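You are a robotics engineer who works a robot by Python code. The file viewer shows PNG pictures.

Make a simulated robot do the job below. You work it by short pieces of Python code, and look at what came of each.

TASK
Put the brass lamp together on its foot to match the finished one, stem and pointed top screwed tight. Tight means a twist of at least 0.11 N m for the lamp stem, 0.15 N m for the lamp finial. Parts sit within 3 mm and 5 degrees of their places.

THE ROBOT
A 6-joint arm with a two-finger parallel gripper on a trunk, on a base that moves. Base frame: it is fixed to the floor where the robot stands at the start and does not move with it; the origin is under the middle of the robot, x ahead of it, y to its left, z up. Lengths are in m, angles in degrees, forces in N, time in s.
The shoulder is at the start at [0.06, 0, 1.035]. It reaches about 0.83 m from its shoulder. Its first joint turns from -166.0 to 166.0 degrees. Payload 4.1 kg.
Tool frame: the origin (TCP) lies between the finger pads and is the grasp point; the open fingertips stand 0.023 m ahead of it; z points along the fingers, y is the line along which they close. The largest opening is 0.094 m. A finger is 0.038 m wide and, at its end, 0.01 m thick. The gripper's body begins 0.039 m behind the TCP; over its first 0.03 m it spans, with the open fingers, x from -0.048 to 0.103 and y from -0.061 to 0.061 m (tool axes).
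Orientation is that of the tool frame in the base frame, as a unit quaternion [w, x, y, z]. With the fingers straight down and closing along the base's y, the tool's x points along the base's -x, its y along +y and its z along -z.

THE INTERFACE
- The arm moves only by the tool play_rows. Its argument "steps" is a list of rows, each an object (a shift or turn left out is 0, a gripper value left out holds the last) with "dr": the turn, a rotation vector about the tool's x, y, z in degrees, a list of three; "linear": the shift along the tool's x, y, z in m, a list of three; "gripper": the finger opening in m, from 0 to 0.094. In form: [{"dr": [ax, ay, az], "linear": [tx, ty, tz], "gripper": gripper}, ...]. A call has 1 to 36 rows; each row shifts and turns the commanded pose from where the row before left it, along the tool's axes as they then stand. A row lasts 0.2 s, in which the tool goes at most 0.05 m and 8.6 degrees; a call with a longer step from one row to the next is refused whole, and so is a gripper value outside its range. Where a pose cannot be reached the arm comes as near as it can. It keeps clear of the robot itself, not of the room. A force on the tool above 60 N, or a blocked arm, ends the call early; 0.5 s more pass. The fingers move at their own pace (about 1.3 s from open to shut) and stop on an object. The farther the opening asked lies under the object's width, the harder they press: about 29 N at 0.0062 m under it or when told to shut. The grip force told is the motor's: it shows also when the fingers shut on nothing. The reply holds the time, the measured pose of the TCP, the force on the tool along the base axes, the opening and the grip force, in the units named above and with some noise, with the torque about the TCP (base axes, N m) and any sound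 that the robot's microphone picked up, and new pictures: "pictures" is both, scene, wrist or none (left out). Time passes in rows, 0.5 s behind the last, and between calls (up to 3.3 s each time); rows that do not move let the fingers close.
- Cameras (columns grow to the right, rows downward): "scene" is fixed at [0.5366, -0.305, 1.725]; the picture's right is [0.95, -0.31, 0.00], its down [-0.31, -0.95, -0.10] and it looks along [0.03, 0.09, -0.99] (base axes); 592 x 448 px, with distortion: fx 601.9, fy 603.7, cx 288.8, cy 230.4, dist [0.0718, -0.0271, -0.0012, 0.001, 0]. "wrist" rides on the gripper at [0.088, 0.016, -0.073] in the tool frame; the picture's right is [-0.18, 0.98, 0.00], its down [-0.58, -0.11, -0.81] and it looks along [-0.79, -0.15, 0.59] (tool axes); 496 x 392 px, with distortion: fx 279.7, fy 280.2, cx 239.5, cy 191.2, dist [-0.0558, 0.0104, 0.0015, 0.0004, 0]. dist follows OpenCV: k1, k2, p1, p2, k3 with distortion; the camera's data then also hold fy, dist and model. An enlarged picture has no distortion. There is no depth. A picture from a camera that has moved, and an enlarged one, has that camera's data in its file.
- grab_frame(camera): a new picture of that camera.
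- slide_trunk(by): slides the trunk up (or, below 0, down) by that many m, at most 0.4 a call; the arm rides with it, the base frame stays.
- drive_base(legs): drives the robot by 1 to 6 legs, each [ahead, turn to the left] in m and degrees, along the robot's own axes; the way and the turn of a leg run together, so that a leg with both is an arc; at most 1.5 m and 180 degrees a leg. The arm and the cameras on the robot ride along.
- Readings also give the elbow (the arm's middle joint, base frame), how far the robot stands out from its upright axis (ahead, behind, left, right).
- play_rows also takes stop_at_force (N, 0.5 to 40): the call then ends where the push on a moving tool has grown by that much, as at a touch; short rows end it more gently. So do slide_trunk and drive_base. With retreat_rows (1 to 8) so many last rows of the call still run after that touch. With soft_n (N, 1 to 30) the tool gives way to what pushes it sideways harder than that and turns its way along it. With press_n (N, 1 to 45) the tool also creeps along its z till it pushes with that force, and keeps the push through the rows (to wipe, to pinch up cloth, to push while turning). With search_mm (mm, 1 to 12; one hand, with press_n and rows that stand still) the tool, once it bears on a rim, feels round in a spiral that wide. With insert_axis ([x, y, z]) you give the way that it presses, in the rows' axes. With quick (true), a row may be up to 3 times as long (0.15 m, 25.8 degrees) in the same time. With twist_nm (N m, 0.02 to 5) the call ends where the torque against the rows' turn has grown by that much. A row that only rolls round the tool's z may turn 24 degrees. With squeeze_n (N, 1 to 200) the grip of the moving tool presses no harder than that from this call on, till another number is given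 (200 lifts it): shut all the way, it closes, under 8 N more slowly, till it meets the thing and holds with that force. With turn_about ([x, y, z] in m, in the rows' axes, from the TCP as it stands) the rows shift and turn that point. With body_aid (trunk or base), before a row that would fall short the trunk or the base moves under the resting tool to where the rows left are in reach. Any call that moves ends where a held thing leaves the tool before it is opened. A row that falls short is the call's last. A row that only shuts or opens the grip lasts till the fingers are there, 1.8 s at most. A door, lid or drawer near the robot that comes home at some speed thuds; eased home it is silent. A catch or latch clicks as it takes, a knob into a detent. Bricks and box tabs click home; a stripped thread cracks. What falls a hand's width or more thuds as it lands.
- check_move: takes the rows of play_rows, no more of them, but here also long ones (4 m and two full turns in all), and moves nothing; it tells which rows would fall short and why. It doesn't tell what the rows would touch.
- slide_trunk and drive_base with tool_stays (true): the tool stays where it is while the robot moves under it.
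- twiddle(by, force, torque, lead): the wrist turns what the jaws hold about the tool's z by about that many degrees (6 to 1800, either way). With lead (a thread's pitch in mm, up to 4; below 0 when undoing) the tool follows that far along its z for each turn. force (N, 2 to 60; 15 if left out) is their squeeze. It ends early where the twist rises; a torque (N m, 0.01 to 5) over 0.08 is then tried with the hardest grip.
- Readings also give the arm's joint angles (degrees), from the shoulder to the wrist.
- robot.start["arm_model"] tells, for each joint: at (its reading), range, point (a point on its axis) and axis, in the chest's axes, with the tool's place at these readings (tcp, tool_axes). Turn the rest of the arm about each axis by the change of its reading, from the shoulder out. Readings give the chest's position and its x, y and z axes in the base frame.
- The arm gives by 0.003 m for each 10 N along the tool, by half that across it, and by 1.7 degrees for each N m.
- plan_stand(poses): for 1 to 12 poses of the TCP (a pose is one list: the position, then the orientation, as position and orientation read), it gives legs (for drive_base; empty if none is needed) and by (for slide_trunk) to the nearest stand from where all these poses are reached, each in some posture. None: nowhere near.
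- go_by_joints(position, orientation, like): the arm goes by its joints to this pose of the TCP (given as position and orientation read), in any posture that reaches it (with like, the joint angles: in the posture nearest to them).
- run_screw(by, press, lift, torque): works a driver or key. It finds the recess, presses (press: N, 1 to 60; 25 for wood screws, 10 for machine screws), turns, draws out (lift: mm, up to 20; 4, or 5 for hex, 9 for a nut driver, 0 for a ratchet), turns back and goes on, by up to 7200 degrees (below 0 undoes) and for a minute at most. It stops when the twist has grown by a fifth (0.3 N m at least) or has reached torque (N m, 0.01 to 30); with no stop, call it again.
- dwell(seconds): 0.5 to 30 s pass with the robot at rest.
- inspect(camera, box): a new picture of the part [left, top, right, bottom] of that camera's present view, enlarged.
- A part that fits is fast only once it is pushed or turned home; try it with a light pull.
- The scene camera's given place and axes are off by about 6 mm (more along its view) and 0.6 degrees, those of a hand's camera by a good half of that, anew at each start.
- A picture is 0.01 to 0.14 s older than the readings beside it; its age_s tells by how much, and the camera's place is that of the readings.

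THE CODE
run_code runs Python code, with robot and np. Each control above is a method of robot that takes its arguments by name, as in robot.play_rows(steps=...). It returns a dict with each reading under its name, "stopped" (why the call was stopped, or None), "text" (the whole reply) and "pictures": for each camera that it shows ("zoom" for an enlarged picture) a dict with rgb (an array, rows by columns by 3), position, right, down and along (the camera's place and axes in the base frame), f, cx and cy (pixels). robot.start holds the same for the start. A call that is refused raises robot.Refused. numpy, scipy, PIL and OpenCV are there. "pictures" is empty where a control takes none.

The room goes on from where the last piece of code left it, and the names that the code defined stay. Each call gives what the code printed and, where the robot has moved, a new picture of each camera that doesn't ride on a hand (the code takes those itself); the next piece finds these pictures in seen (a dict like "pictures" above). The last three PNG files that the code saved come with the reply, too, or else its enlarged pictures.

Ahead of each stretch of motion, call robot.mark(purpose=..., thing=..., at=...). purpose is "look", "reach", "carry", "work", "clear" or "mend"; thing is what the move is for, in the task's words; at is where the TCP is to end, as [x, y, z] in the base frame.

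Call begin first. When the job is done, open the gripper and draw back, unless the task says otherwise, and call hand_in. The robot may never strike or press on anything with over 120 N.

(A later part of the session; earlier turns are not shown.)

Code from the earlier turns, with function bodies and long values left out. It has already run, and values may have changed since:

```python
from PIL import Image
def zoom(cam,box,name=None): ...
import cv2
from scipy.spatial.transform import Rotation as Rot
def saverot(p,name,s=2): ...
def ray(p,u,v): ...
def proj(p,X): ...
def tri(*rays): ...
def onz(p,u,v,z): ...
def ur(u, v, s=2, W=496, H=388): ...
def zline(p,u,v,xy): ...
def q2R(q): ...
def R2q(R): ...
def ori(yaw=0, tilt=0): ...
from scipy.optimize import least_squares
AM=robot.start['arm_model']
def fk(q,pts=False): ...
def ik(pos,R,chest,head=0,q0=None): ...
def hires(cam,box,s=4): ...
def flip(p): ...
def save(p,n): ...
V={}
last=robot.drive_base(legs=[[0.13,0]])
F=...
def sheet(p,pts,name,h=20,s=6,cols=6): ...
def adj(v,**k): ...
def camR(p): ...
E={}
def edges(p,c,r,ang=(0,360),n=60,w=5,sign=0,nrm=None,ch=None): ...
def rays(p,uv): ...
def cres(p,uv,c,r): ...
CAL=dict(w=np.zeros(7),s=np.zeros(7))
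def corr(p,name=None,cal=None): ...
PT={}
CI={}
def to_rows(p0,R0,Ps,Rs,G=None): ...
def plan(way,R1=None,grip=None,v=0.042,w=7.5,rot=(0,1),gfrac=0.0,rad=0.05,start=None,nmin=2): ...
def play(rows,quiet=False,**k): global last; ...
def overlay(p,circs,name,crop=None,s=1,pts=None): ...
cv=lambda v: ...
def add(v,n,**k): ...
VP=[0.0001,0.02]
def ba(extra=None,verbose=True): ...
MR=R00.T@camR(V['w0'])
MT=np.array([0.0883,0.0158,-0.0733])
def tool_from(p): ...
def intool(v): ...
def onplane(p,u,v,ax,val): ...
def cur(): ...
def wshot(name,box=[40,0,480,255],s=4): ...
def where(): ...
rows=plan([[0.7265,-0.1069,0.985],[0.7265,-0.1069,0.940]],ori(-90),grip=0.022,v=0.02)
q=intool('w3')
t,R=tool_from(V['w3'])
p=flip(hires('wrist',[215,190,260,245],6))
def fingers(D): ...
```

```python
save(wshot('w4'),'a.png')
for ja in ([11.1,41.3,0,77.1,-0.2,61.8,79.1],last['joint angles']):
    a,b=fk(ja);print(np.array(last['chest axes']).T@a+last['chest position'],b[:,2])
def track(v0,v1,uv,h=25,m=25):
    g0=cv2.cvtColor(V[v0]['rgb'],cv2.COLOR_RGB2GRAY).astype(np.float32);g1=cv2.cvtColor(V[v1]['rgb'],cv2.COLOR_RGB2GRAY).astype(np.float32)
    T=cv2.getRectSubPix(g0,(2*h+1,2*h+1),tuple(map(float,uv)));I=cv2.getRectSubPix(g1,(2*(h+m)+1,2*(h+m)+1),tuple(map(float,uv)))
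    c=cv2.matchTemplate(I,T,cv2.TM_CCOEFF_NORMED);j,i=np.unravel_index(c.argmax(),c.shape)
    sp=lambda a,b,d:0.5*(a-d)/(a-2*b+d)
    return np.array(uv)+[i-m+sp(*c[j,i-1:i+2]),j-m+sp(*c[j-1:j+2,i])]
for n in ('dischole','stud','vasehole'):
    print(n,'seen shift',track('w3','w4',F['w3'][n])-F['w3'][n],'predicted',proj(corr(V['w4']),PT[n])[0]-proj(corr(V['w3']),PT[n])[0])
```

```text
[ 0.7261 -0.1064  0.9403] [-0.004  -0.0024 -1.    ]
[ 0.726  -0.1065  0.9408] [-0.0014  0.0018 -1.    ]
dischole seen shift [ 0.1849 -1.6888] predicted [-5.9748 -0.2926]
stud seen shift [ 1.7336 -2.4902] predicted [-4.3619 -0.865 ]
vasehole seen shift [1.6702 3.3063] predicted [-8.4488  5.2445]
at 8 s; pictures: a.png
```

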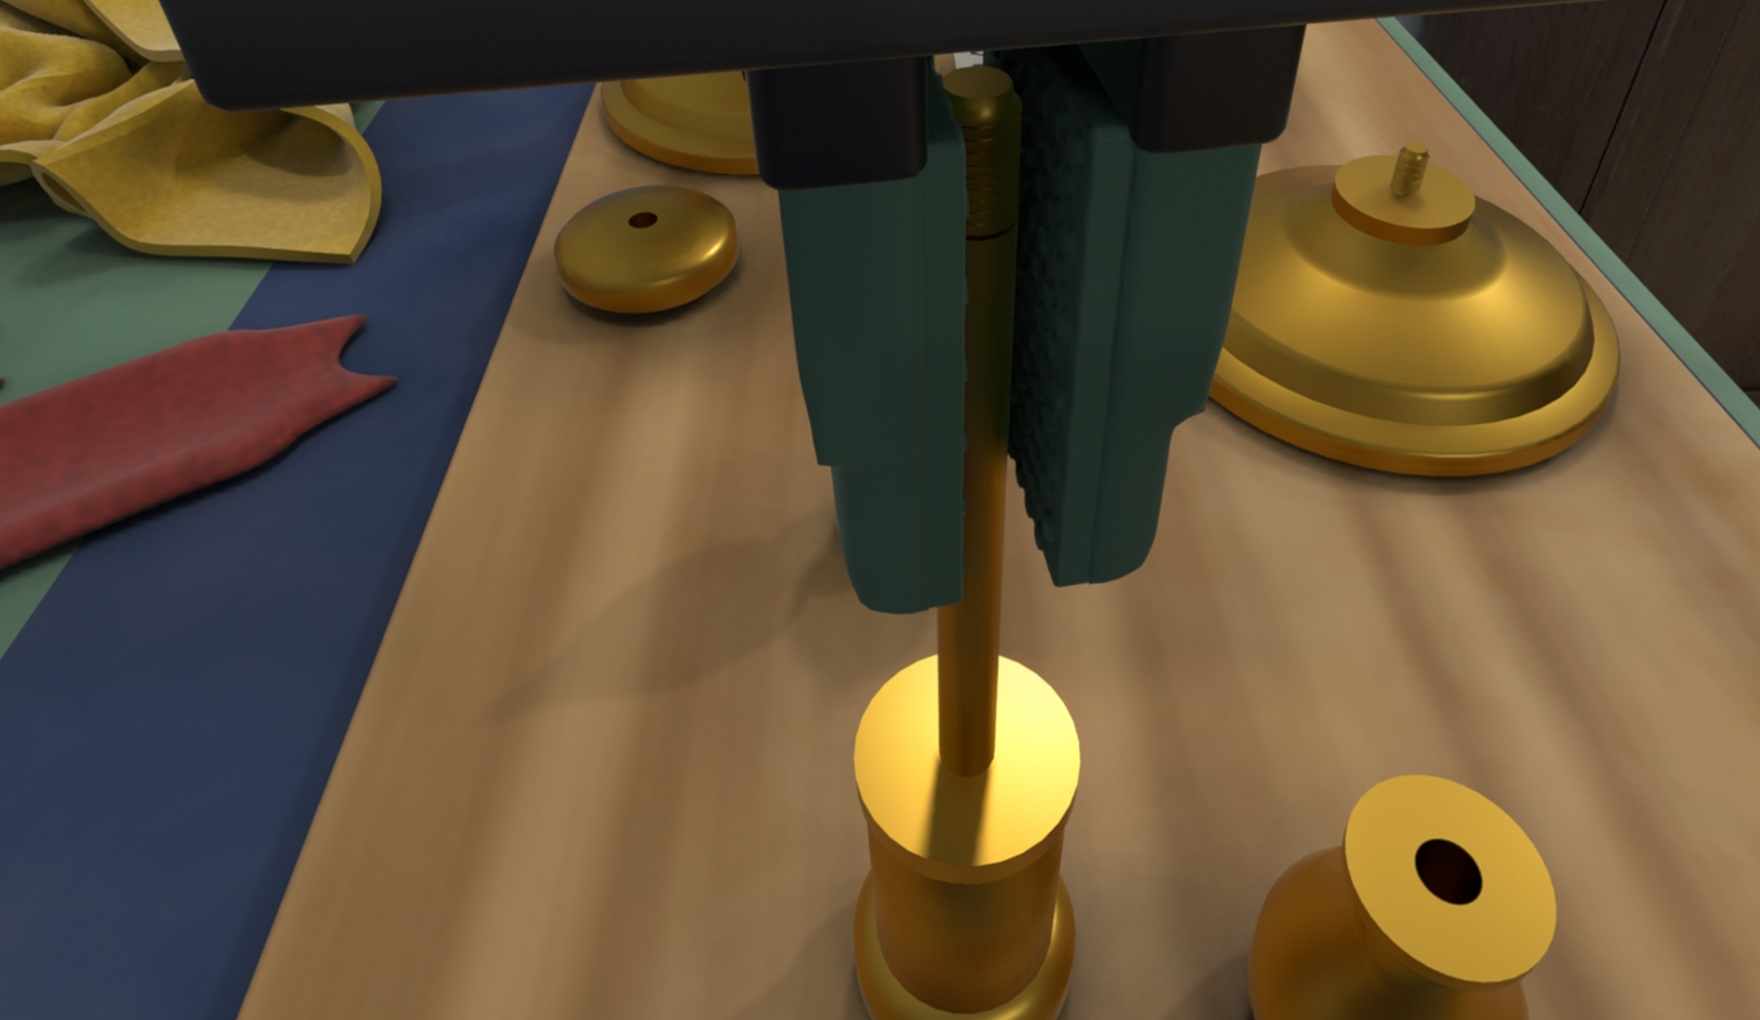

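```python
def fuse(L,p):
    A=np.array(L['chest axes']).T;U,_,Vt=np.linalg.svd(A);A=U@Vt
    a,b=fk(L['joint angles']);t1=A@a+L['chest position'];R1=A@b
    t3,R3=tool_from(p)
    t=0.6*t1+0.25*np.array(L['position'])+0.15*t3
    R=Rot.from_matrix(np.array([R1,q2R(L['orientation']),R3])).mean(weights=[0.55,0.2,0.25]).as_matrix()
    return t,R
def setpose(p,t,R):
    s=-1 if p.get('flipped') else 1;C=R@MR
    p['position']=t+R@MT;p['right']=s*C[:,0];p['down']=s*C[:,1];p['along']=C[:,2];p['tcp']=t;p['q']=R2q(R)
print(last['chest axes'])
mk=lambda ja,pos,q,ch=None,ax=None:{'joint angles':ja,'position':pos,'orientation':q,'chest position':last['chest position'] if ch is None else ch,'chest axes':last['chest axes'] if ax is None else ax}
LL=dict(w0=mk(AM['at'],[0.3125,-0.294,1.1112],[0.001,0.001,1,0],[-0.0001,0.001,1.0348],np.eye(3)),
w1=mk(AM['at'],[0.4429,-0.2962,1.1114],[0.001,0.002,1,0],[0.1302,0.0001,1.035],[[1,-0.0016,0.0004],[0.0016,1,0],[-0.0004,0,1]]),
w2=mk([11.3,35.8,0,73.3,-0.2,71.0,78.4],[0.7226,-0.107,1.0129],[-0.001,0.706,0.709,-0.002]),
w3=mk([11.1,41.3,0,77.1,-0.2,61.8,79.1],[0.7267,-0.1065,0.94],[-0.001,0.708,0.706,-0.002]),w4=last)
for v,L in LL.items(): setpose(V[v],*fuse(L,V[v]))
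def cur(): return fuse(last,robot.grab_frame(camera='wrist')['pictures']['wrist'])
def wshot(name,box=[40,0,480,255],s=4):
    p=flip(hires('wrist',box,s));setpose(p,*fuse(last,p));V[name]=p;return p
F['w4']={n:tuple(track('w3','w4',F['w3'][n])) for n in ('dischole','stud','vasehole')}
add('w4','foottop',w=5);add('w4','vasetop',w=6,ang=(110,400))
VP[:]=[0.0003,0.05]
ba(fingers);where()
```

```text
[[1.0, -0.0015, 0.0], [0.0015, 1.0, 0.0], [0.0, 0.0, 1.0]]
cost 52.07915797470013
w [-2.72  2.23  0.22] [0.154 0.089 0.392] [-0.0006] sd [0.53 0.37 2.91]
s [ 2.37 -3.81  4.96] [ 0.445 -0.233 -0.1  ] [0.0001] sd [1.5  1.39 3.2 ]
w0 [ 0.04 -0.19  0.12] [-0.011 -0.009 -0.013] [] sd [0.26 0.27 0.25]
w1 [0.01 0.24 0.02] [ 0.019 -0.003  0.019] [] sd [0.25 0.24 0.22]
w2 [-0.23  0.21  0.16] [-0.003  0.015  0.026] [] sd [0.18 0.18 0.2 ]
w3 [ 0.05  0.16 -0.02] [ 0.003  0.02  -0.023] [] sd [0.18 0.18 0.2 ]
w4 [ 0.12 -0.42 -0.27] [ 0.018 -0.024 -0.019] [] sd [0.19 0.18 0.22]
bowlhole [ 0.5963 -0.4211  0.8099] [0.3 0.3 3. ]
cFR [ 0.8049 -0.5234  0.7932] [0.7 0.7 3. ]
cNL [ 0.5104 -0.0166  0.7931] [0.6 0.7 3. ]
cNR [ 0.4575 -0.4835  0.793 ] [0.5 0.5 3. ]
dischole [ 0.7855 -0.3237  0.814 ] [0.3 0.3 3. ]
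fintip [ 0.7252 -0.2069  0.8682] [0.3 0.3 2.9]
lab1 [ 0.6463 -0.3691  0.794 ] [0.3 0.3 3. ]
lab2 [ 0.6703 -0.3718  0.7945] [0.3 0.3 3. ]
lab3 [ 0.6566 -0.4915  0.7943] [0.4 0.4 3. ]
peg1 [ 0.5675 -0.0879  0.8058] [0.4 0.5 3. ]
peg2 [ 0.5295 -0.4214  0.8059] [0.4 0.4 3. ]
rodtop [ 0.7265 -0.1064  0.9683] [0.3 0.5 2.9]
stud [ 0.5681 -0.2596  0.8539] [0.3 0.3 2.9]
vasehole [ 0.6616 -0.0822  0.8502] [0.4 0.5 2.9]
boss [ 0.5964 -0.4212  0.8098  0.012 ] [0.3 0.3 3.  0. ]
bowlrim [ 0.5964 -0.4212  0.8156  0.0581] [0.3 0.3 3.  0.1]
flange [ 0.7266 -0.1062  0.8622  0.016 ] [0.3 0.4 2.9 0. ]
foottop [ 0.5681 -0.2595  0.8399  0.0191] [0.3 0.3 3.  0. ]
vasetop [ 0.6616 -0.0823  0.8502  0.014 ] [0.3 0.5 2.9 0. ]
TCP [ 0.7259 -0.1067  0.9406] z-axis [-0.0012  0.0016 -1.    ] yaw -90.14
at 8 s; pictures: none, as the robot has not moved
```

```python
t,R=cur();ST=PT['stud'][:2].copy()
robot.mark(purpose='carry',thing='lamp stem',at=[float(ST[0]),float(ST[1]),0.995])
rows=plan([[t[0],t[1],1.035],[ST[0],ST[1],1.045],[ST[0],ST[1],1.009]],ori(10),v=0.03,w=8.4,rot=(0.08,0.97),rad=[0.06,0.05])
print(len(rows),robot.check_move(steps=rows)['text'])
play(rows+[{},{},{}]);where()
save(wshot('w5'),'a.png')
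```

```text
17 every row is in reach
clock: 11.8
position: [0.5682, -0.2596, 1.033]
orientation: [0.013, -0.088, 0.996, 0.003]
wrist_force: [0.1, 3.1, 50.3]
mean force: [0.63, 3.07, 49.61]
ft_torque: [0.62, -0.14, 0.03]
width: 0.0076
grasp_force: 28.9
joint angles: [34.8, 19.3, 0.0, 95.5, 1.3, 64.3, -45.5]
joints allow a turn about the tool's z of: [210.0, -120.0]
chest position: [0.1281, 0.0004, 1.0351]
TCP [ 0.5685 -0.26    1.0336] z-axis [ 0.0269  0.0065 -0.9996] yaw 10.06
at 12 s; pictures: scene, a.png
```

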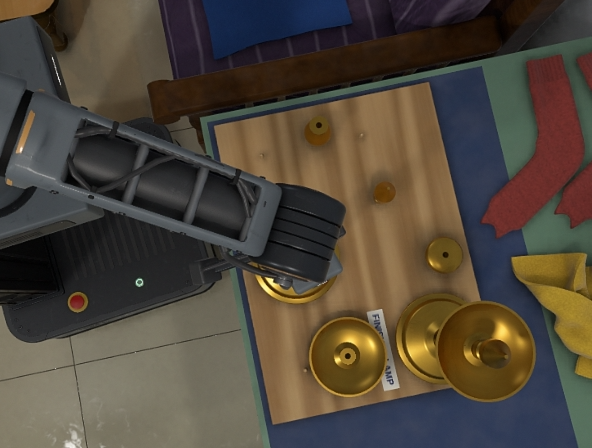

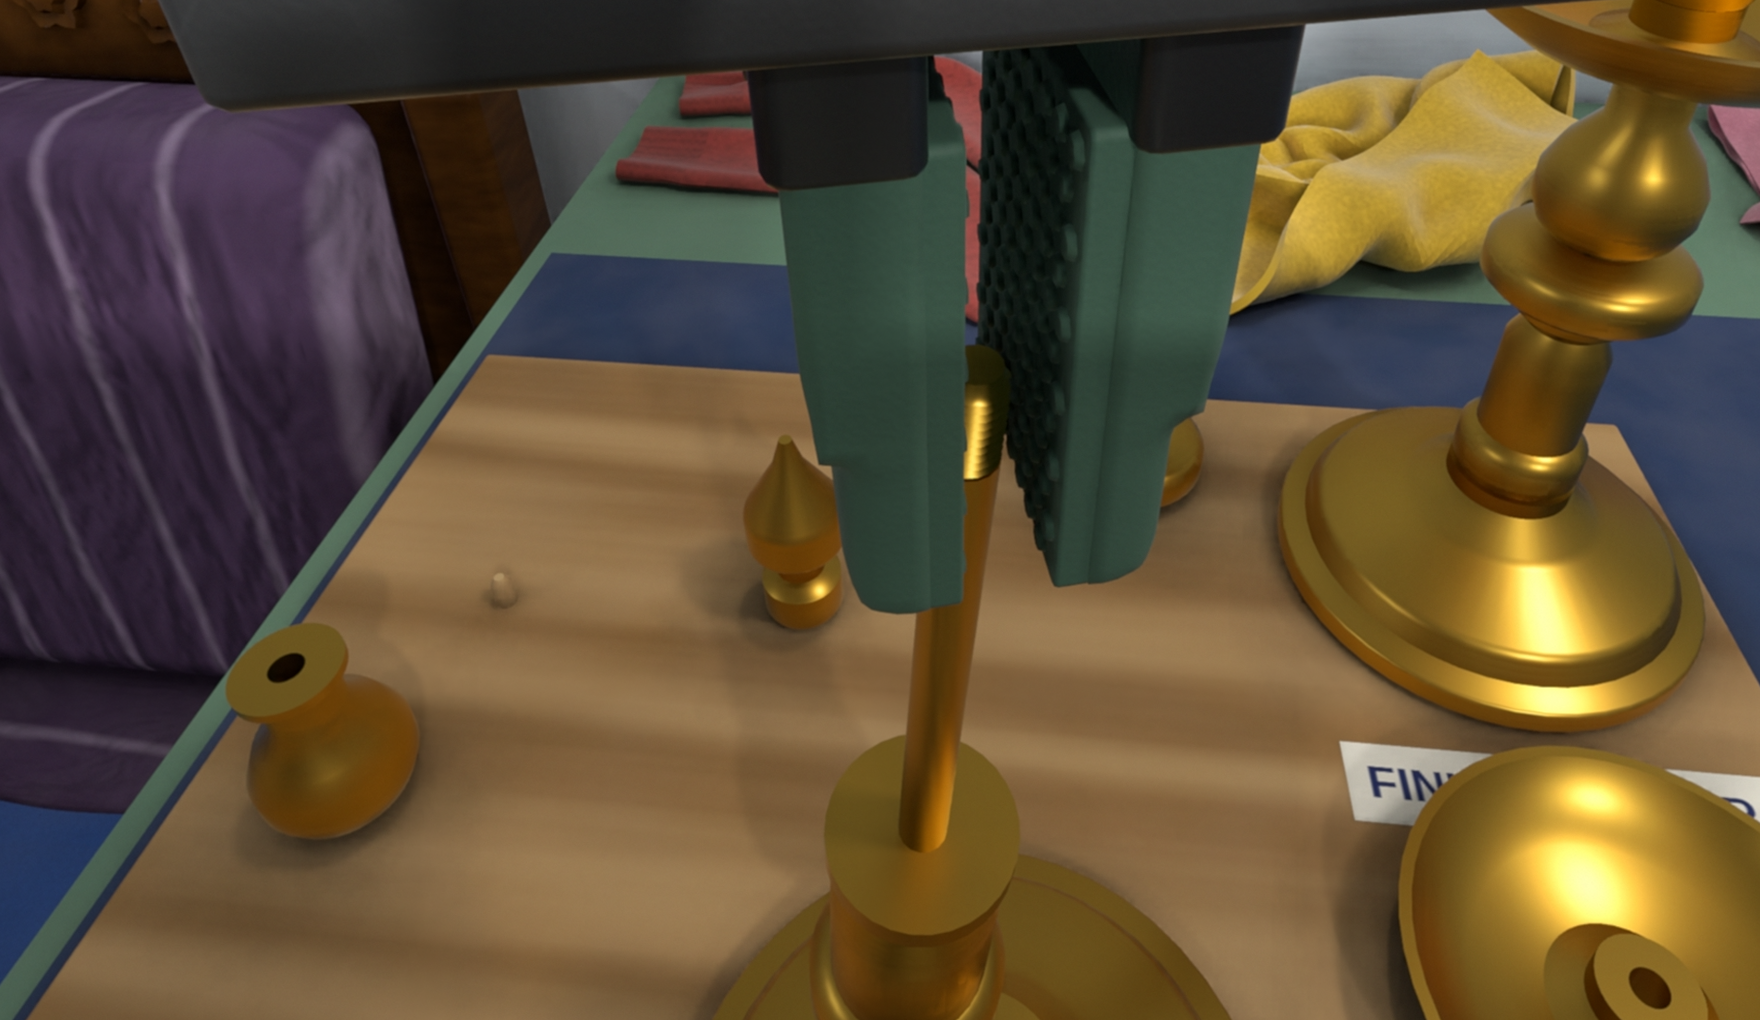

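```python
print(last['text'])
F['w5']=dict(fintip=(785,439),vasehole=(286,667.5),bowlhole=(1650,988),lab1=(1355,820),lab2=(1339,741),cFL=(486,354),cFR=(1617,425))
for n in F['w5']:
    if n in PT: print(n,proj(cv('w5'),PT[n])[0],F['w5'][n])
sheet(V['w5'],F['w5'],'a.png',h=30,s=4)
im=Image.fromarray(np.clip(V['w5']['rgb'].astype(float)*2,0,255).astype(np.uint8))
im.crop((760,300,1120,1020)).resize((720,1440),Image.LANCZOS).save('b.png')
V['s5']=hires('scene',[195,70,545,435],4)
d=np.abs(V['s5']['rgb'].astype(int)-V['s0']['rgb']).astype(float)*3
Image.fromarray(np.clip(d,0,255).astype(np.uint8)).save('c.png')
```

```text
clock: 11.8
position: [0.5682, -0.2596, 1.033]
orientation: [0.013, -0.088, 0.996, 0.003]
wrist_force: [0.1, 3.1, 50.3]
mean force: [0.63, 3.07, 49.61]
ft_torque: [0.62, -0.14, 0.03]
width: 0.0076
grasp_force: 28.9
joint angles: [34.8, 19.3, 0.0, 95.5, 1.3, 64.3, -45.5]
elbow: [0.3017, -0.0816, 1.3185]
joints allow a turn about the tool's z of: [210.0, -120.0]
trunk travel left (down, up): [-0.465, 0.125]
robot x, y, heading: [0.1328, 0.0025, -0.2]
stands out: [0.488, 0.255, 0.268, 0.312]
chest position: [0.1281, 0.0004, 1.0351]
chest axes: [[1.0, -0.0013, 0.0024], [0.0013, 1.0, -0.0017], [-0.0024, 0.0017, 1.0]]
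fintip [781.7067 435.1338] (785, 439)
vasehole [282.8856 662.756 ] (286, 667.5)
bowlhole [1644.2286  981.6003] (1650, 988)
lab1 [1349.9291  815.3334] (1355, 820)
lab2 [1334.8661  735.4388] (1339, 741)
cFR [1613.239   420.6945] (1617, 425)
at 12 s; pictures: a.png, b.png, c.png
```

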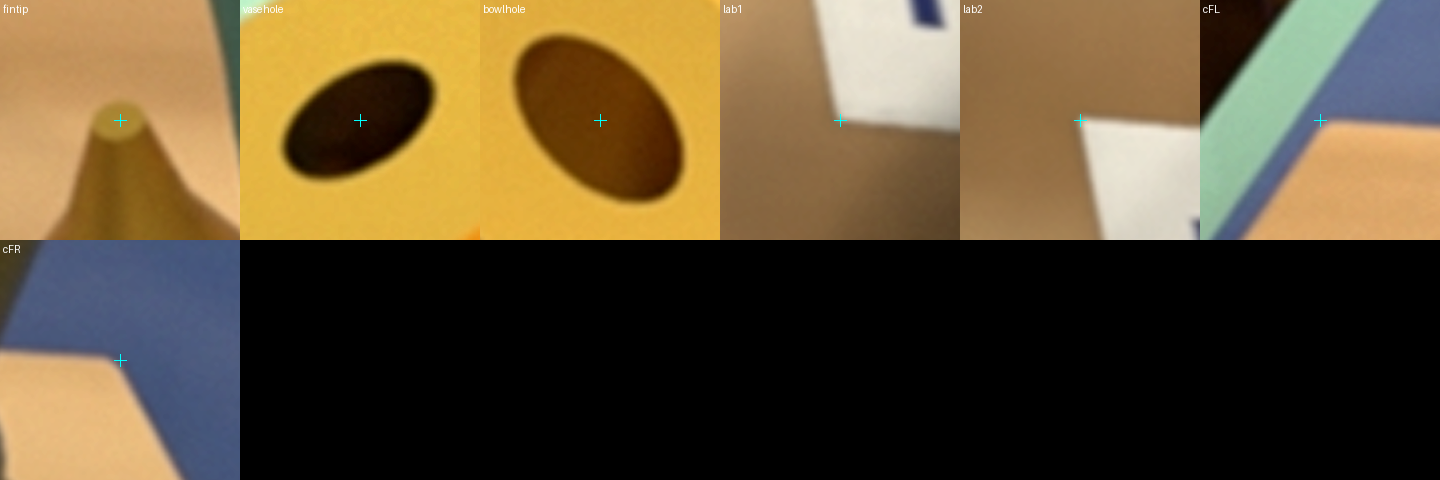

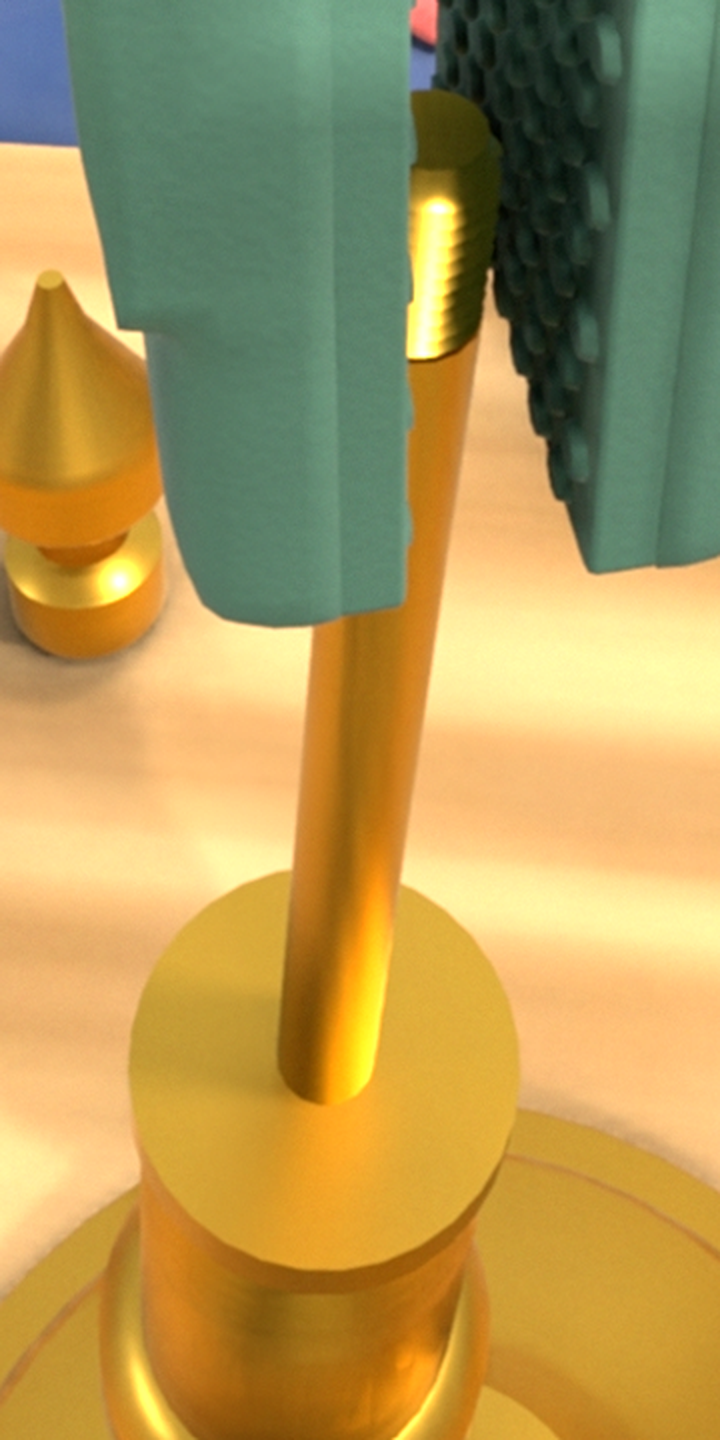

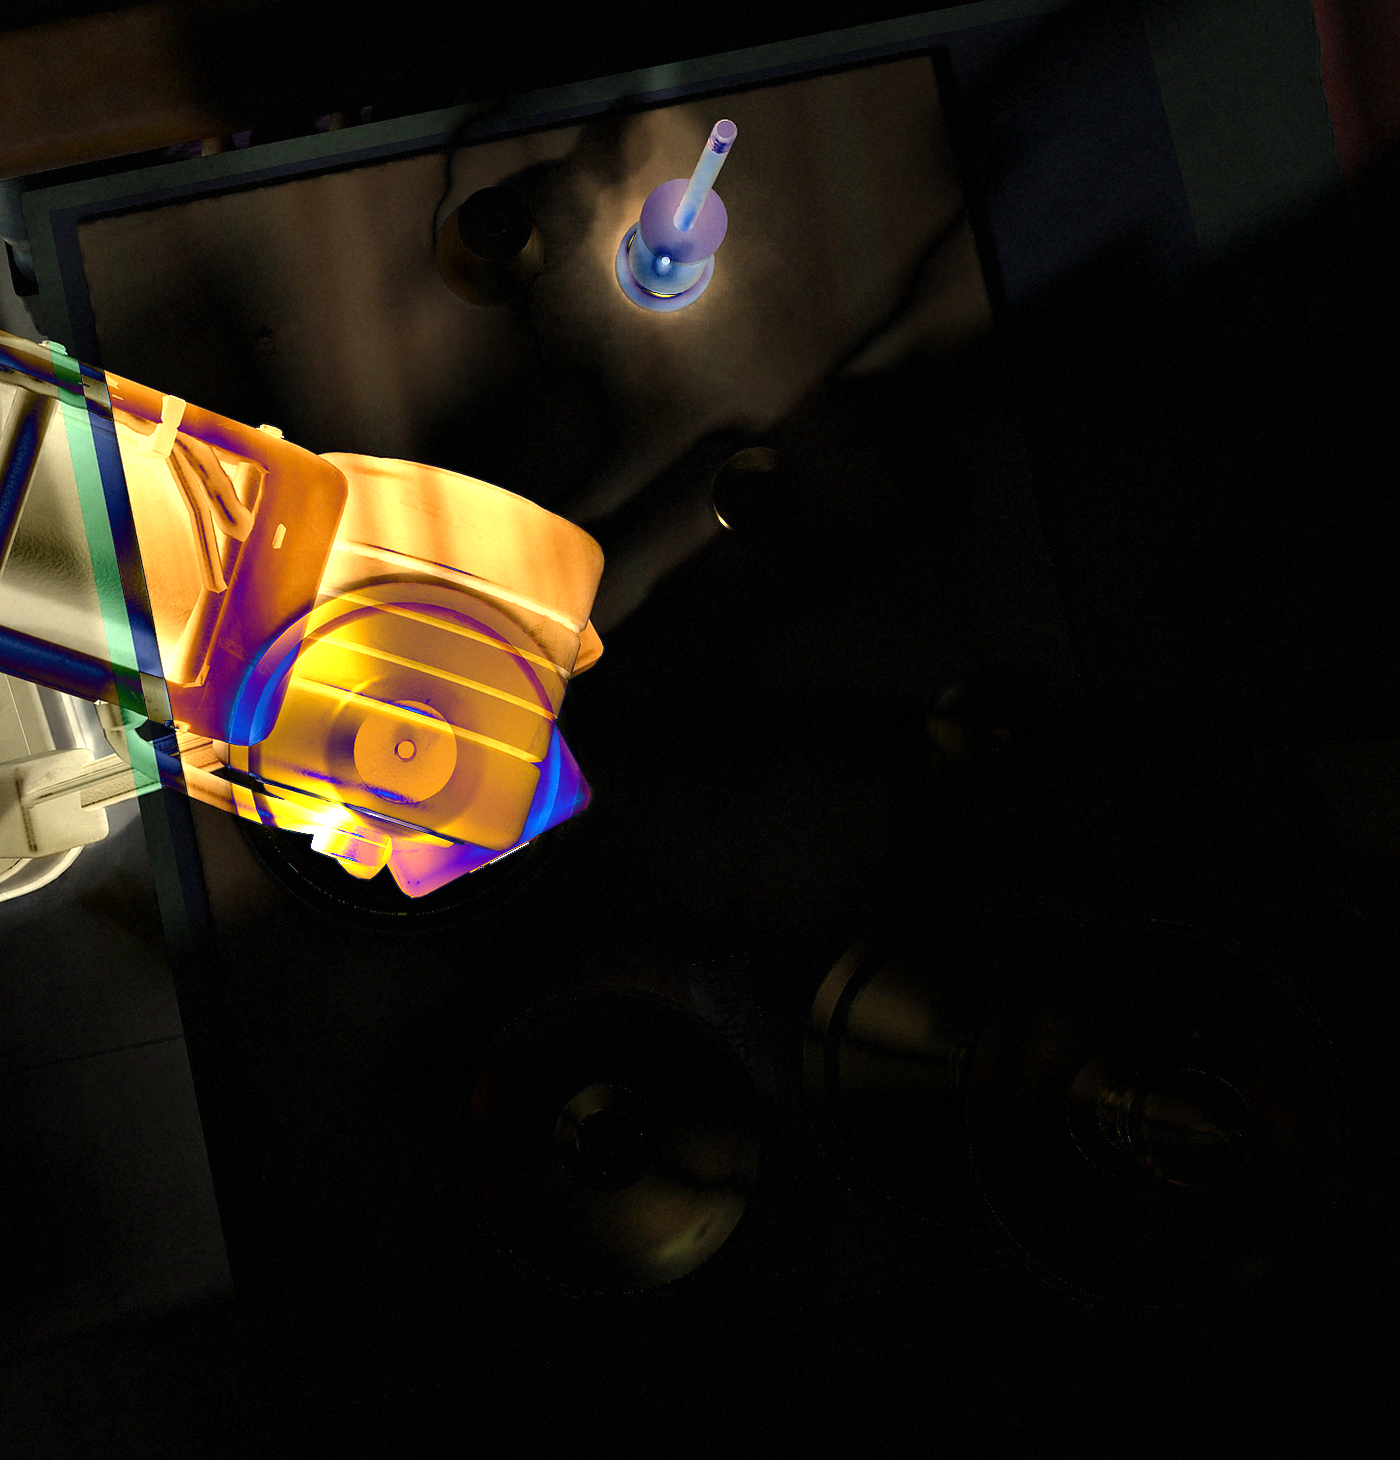

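```python
def frame_view(p,t,R):
    q=dict(p);q['position']=R.T@(p['position']-t)
    for k in ('right','down','along'): q[k]=R.T@p[k]
    return q
def pnp(v,sp=0.001,sr=0.2,show=True):
    def f(y):
        c=dict(CAL);c[v]=y;p=corr(V[v],v,c)
        R=[y/np.r_[[sp]*3,[np.radians(sr)]*3]]+[(proj(p,PT[n])[0]-uv)/0.7 for n,uv in F.get(v,{}).items() if n in PT]
        for n,uv in E.get(v,{}).items(): R.append(np.tanh(cres(p,uv,CI[n][:3],CI[n][3])/2)*2/0.6*np.sqrt(8/len(uv)))
        return np.concatenate(R)
    s=least_squares(f,np.zeros(6),x_scale=1e-3);CAL[v]=s.x
    if show: print('pnp',v,np.round(s.x[:3]*1e3,2),np.round(np.degrees(s.x[3:]),2),'cost',round(s.cost,1))
def vtool(v):
    y=CAL.get(v,np.zeros(6));return V[v]['tcp']+y[:3],Rot.from_rotvec(y[3:]).as_matrix()@q2R(V[v]['q'])
def fitpart(v,x0,circs,pts,prior=None):
    # x: origin xyz, tilt rx, ry ; circs: (z,r,edge px) ; pts: (xyz local, uv)
    p=cv(v)
    def f(x):
        q=frame_view(p,x[:3],Rot.from_rotvec([x[3],x[4],0]).as_matrix());R=[]
        for z,r,uv in circs:
            e=cres(q,np.array(uv,float),np.array([0,0,z]),r);R.append(np.sign(e)*np.sqrt(np.log1p((e/1.0)**2))/0.5*np.sqrt(8/len(e)))
        for X,uv in pts: R.append((proj(q,np.array(X))[0]-uv)/0.7)
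        if prior: R.append(prior(x))
        return np.concatenate(R)
    s=least_squares(f,x0,x_scale=1e-3);sd=np.sqrt(np.diag(np.linalg.pinv(s.jac.T@s.jac)))
    print('fit cost',round(s.cost,1),'sd mm',np.round(sd[:3]*1e3,2),'deg',np.round(np.degrees(sd[3:]),2))
    return s.x
def pview(v,x): return frame_view(cv(v),x[:3],Rot.from_rotvec([x[3],x[4],0]).as_matrix())
def stemfit(v,rim,top,x0):
    x=fitpart(v,x0,[(0,0.016,rim)],[([0,0,0.106],top)])
    e=edges(pview(v,x),[0,0,0],0.016,w=4,n=90)
    x=fitpart(v,x,[(0,0.016,e)],[([0,0,0.106],top)])
    ax=Rot.from_rotvec([x[3],x[4],0]).apply([0,0,1]);t,R=vtool(v)
    for n,z in (('top',0.106),('flange',0),('bottom',-0.069)): print(n,'world',x[:3]+ax*z,'tool',R.T@(x[:3]+ax*z-t))
    print('axis world',ax,'tool',R.T@ax)
    return x
pnp('w5')
xs=stemfit('w5',[(825,830),(1020,835),(922,935),(900,737),(962,743),(850,900),(995,900)],(976,364),np.r_[0.57,-0.25,0.925,0,0])
overlay(pview('w5',xs),[[0,0,0,0.016],[0,0,0.106,0.003],[0,0,-0.069,0.017],[0,0,-0.059,0.019]],'a.png',crop=(760,300,1120,1020),s=2)
print(stemfit('w4',[(855,757),(1080,760),(967,866),(935,657),(1000,658)],(977.5,82),np.r_[0.7266,-0.1062,0.862,0,0]))
```

```text
pnp w5 [0.47 0.8  0.39] [ 0.03 -0.16  0.05] cost 2.4
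fit cost 3.0 sd mm [0.17 0.05 0.3 ] deg [0.05 0.11]
fit cost 0.8 sd mm [0.15 0.04 0.28] deg [0.05 0.11]
top world [ 0.5688 -0.2596  1.0289] tool [ 0.0004 -0.0004  0.0051]
flange world [ 0.5769 -0.2514  0.9235] tool [-0.0058  0.0061  0.1107]
bottom world [ 0.5821 -0.246   0.8549] tool [-0.0098  0.0103  0.1795]
axis world [-0.0763 -0.0774  0.9941] tool [ 0.0583 -0.0611 -0.9964]
fit cost 0.5 sd mm [0.04 0.1  0.16] deg [0.12 0.05]
fit cost 1.0 sd mm [0.04 0.1  0.17] deg [0.14 0.05]
top world [ 0.7261 -0.1058  0.9685] tool [ 0.0014  0.     -0.0282]
flange world [ 0.7262 -0.1061  0.8625] tool [0.0009 0.0002 0.0778]
bottom world [ 0.7262 -0.1062  0.7935] tool [0.0007 0.0003 0.1468]
axis world [-0.0007  0.0021  1.    ] tool [ 0.004  -0.0015 -1.    ]
[ 0.7262 -0.1061  0.8625 -0.0021 -0.0007]
at 12 s; pictures: a.png
```

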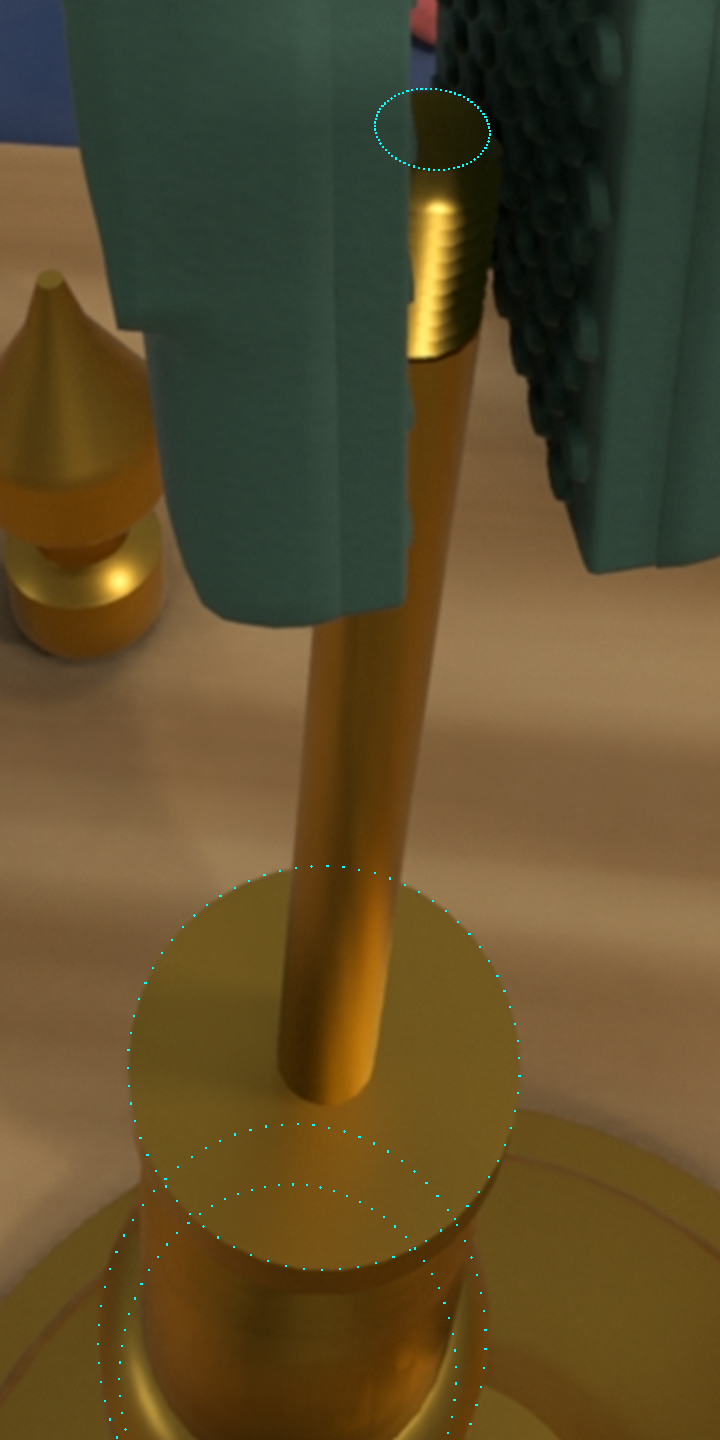

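```python
robot.mark(purpose='mend',thing='lamp stem',at=[float(ST[0]),float(ST[1]),1.012])
play([dict(gripper=0.0,linear=[0,0,0]),{},{}],squeeze_n=7);where()
save(wshot('w6'),'a.png')
```

```text
clock: 12.5
position: [0.5692, -0.2607, 1.0338]
orientation: [0.011, -0.09, 0.996, -0.004]
wrist_force: [0.2, 1.4, 48.0]
mean force: [0.35, 1.92, 48.97]
ft_torque: [0.33, -0.12, 0.01]
width: 0.0079
grasp_force: 7.0
joint angles: [34.7, 19.2, 0.0, 95.6, 0.5, 64.0, -45.2]
joints allow a turn about the tool's z of: [210.0, -120.0]
chest position: [0.1282, 0.0002, 1.035]
TCP [ 0.5682 -0.2614  1.0341] z-axis [ 0.0234 -0.0064 -0.9997] yaw 10.25
at 13 s; pictures: scene, a.png
```

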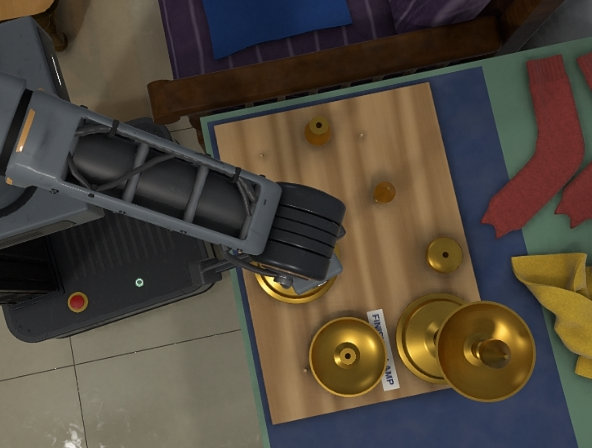

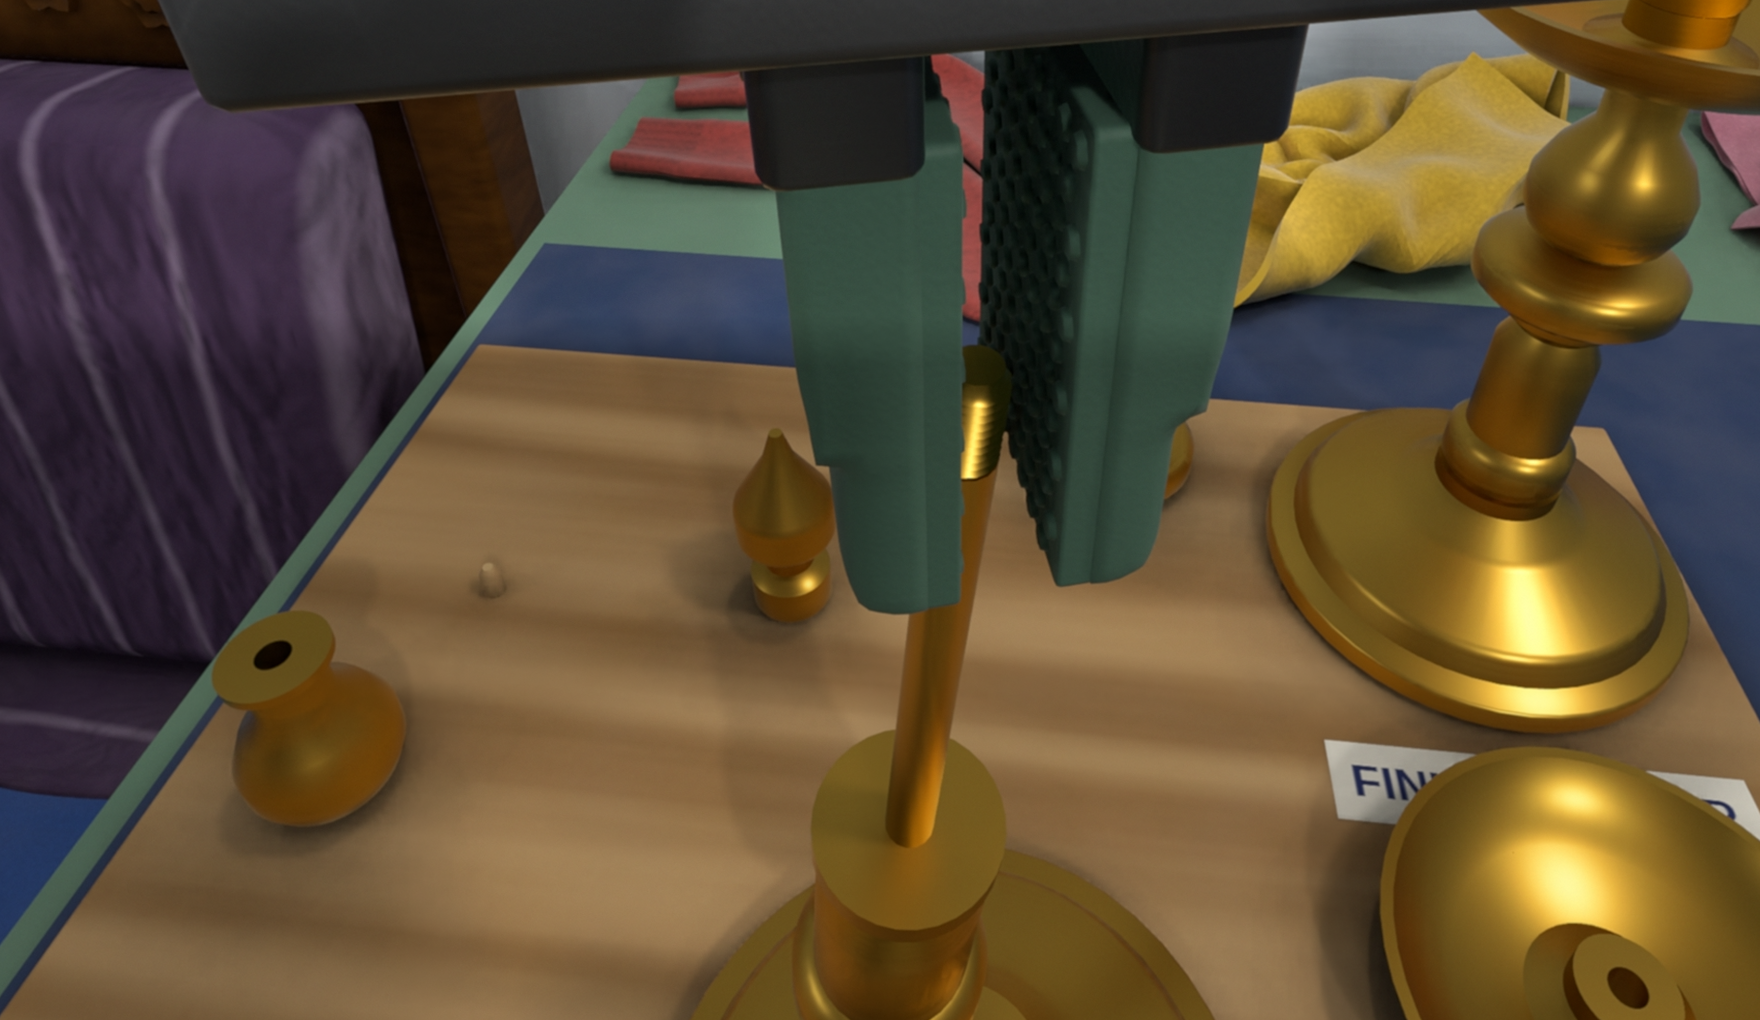

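```python
robot.mark(purpose='mend',thing='lamp stem',at=[float(ST[0]),float(ST[1]),1.037])
rows=[dict(gripper=0.0,linear=[0,0,-0.003],dr=[0,-1.6,0]),dict(linear=[0,0,-0.005],dr=[0,-2.0,0]),dict(linear=[0,0,-0.005],dr=[0,-1.3,0]),dict(linear=[0,0,-0.003]),{},{}]
play(rows,squeeze_n=200,turn_about=[0,0,0.013]);where()
save(wshot('w7'),'a.png')
```

```text
clock: 13.8
position: [0.5663, -0.2604, 1.0344]
orientation: [0.049, -0.088, 0.995, 0.009]
wrist_force: [-1.4, 2.1, 16.3]
mean force: [-0.89, 3.06, 17.38]
ft_torque: [0.58, 0.05, 0.02]
width: 0.0074
grasp_force: 29.2
joint angles: [36.4, 17.3, 0.0, 98.3, 5.2, 61.1, -49.1]
joints allow a turn about the tool's z of: [220.0, -120.0]
chest position: [0.1303, 0.0019, 1.0337]
TCP [ 0.5664 -0.2594  1.0334] z-axis [ 0.096   0.0277 -0.995 ] yaw 10.23
at 14 s; pictures: scene, a.png
```

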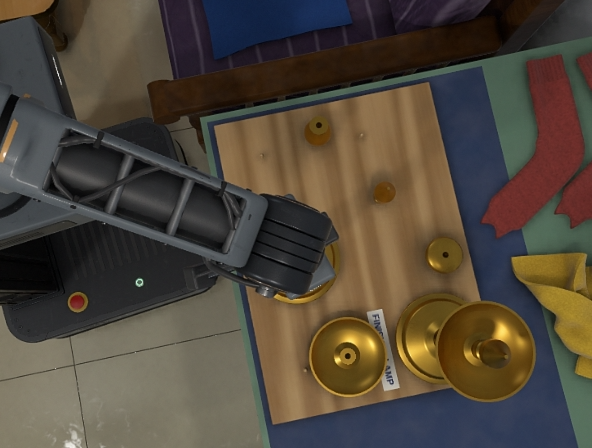

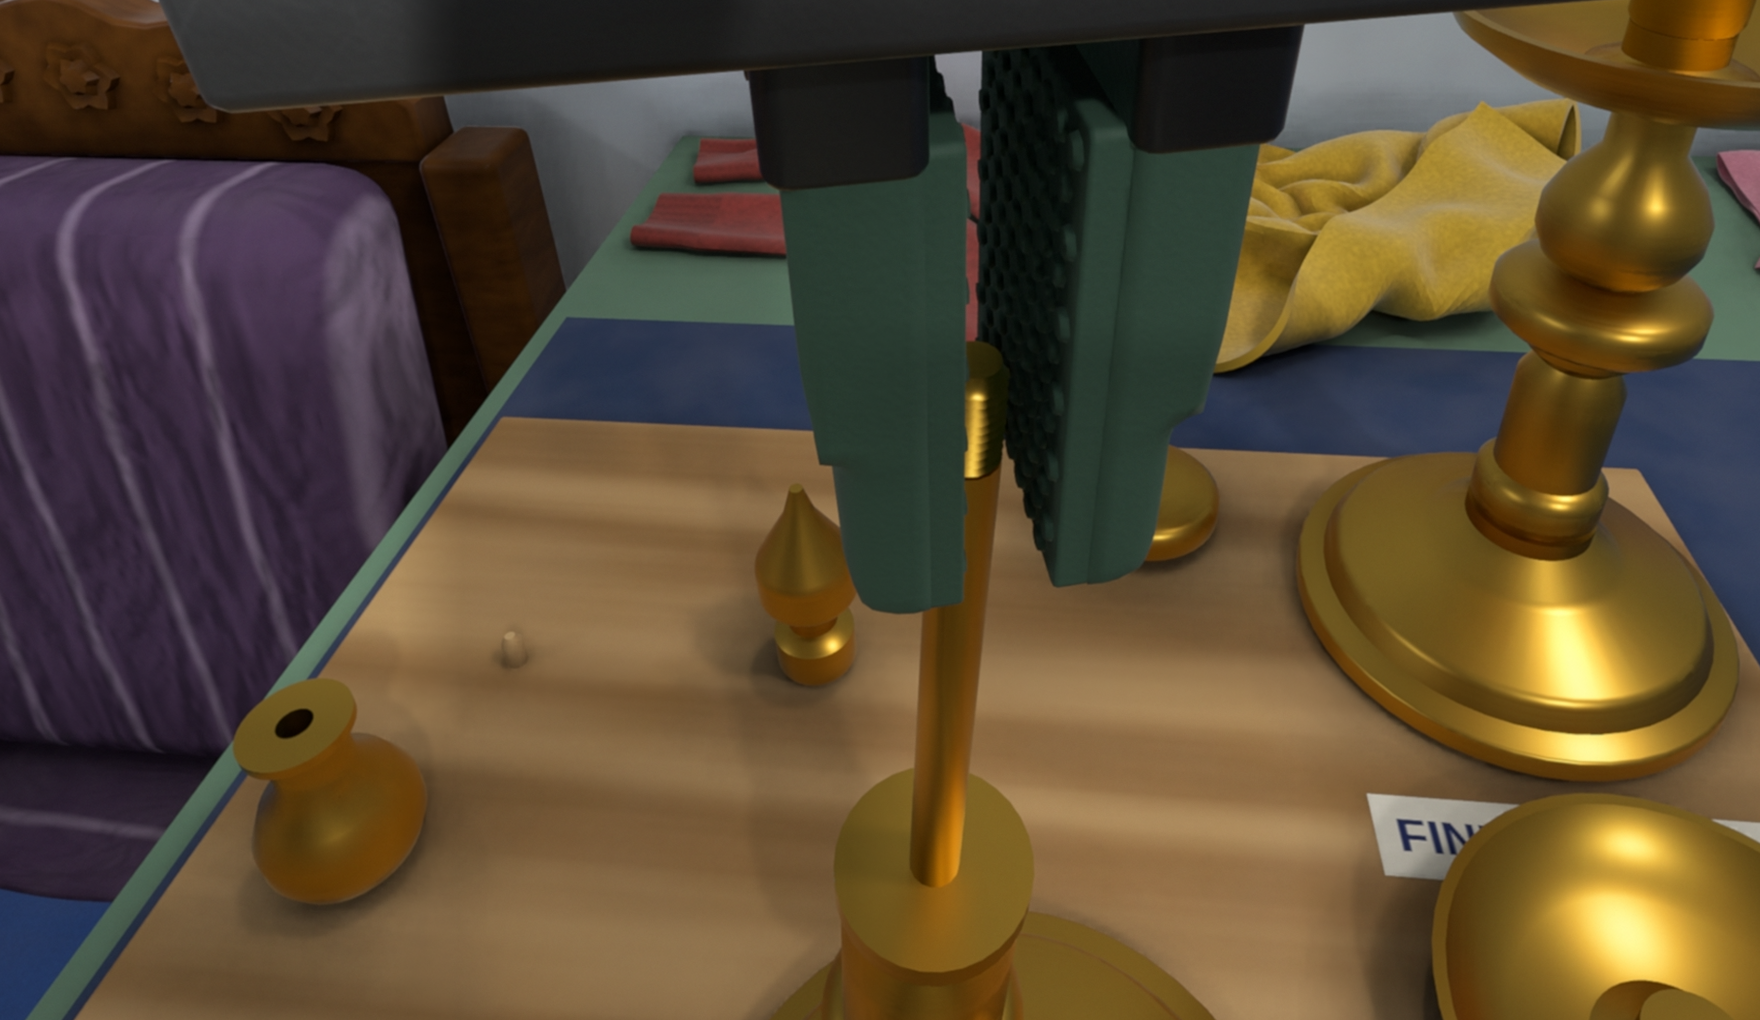

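```python
F['w7']=dict(fintip=(796,488),vasehole=(294,722.5),lab1=(1385,875),lab2=(1367,793.5),cFR=(1637,469))
pnp('w7')
xs=stemfit('w7',[(834,865),(1033,872),(935,971),(912,770),(970,777)],(977,359),xs)
overlay(pview('w7',xs),[[0,0,0,0.016],[0,0,0.106,0.003],[0,0,0.091,0.004]],'a.png',crop=(760,300,1120,1020),s=2)
sheet(V['w7'],F['w7'],'b.png',h=30,s=4)
```

```text
pnp w7 [-0.24  0.55  0.43] [-0.13 -0.13 -0.11] cost 3.7
fit cost 3.7 sd mm [0.16 0.05 0.27] deg [0.05 0.12]
fit cost 1.1 sd mm [0.15 0.04 0.26] deg [0.05 0.11]
top world [ 0.5671 -0.2594  1.0288] tool [-0.0004 -0.0007  0.0051]
flange world [ 0.5763 -0.251   0.9235] tool [-0.0002  0.0051  0.111 ]
bottom world [ 0.5823 -0.2456  0.855 ] tool [-0.      0.0089  0.1799]
axis world [-0.0868 -0.0786  0.9931] tool [-0.0019 -0.0545 -0.9985]
at 14 s; pictures: a.png, b.png
```

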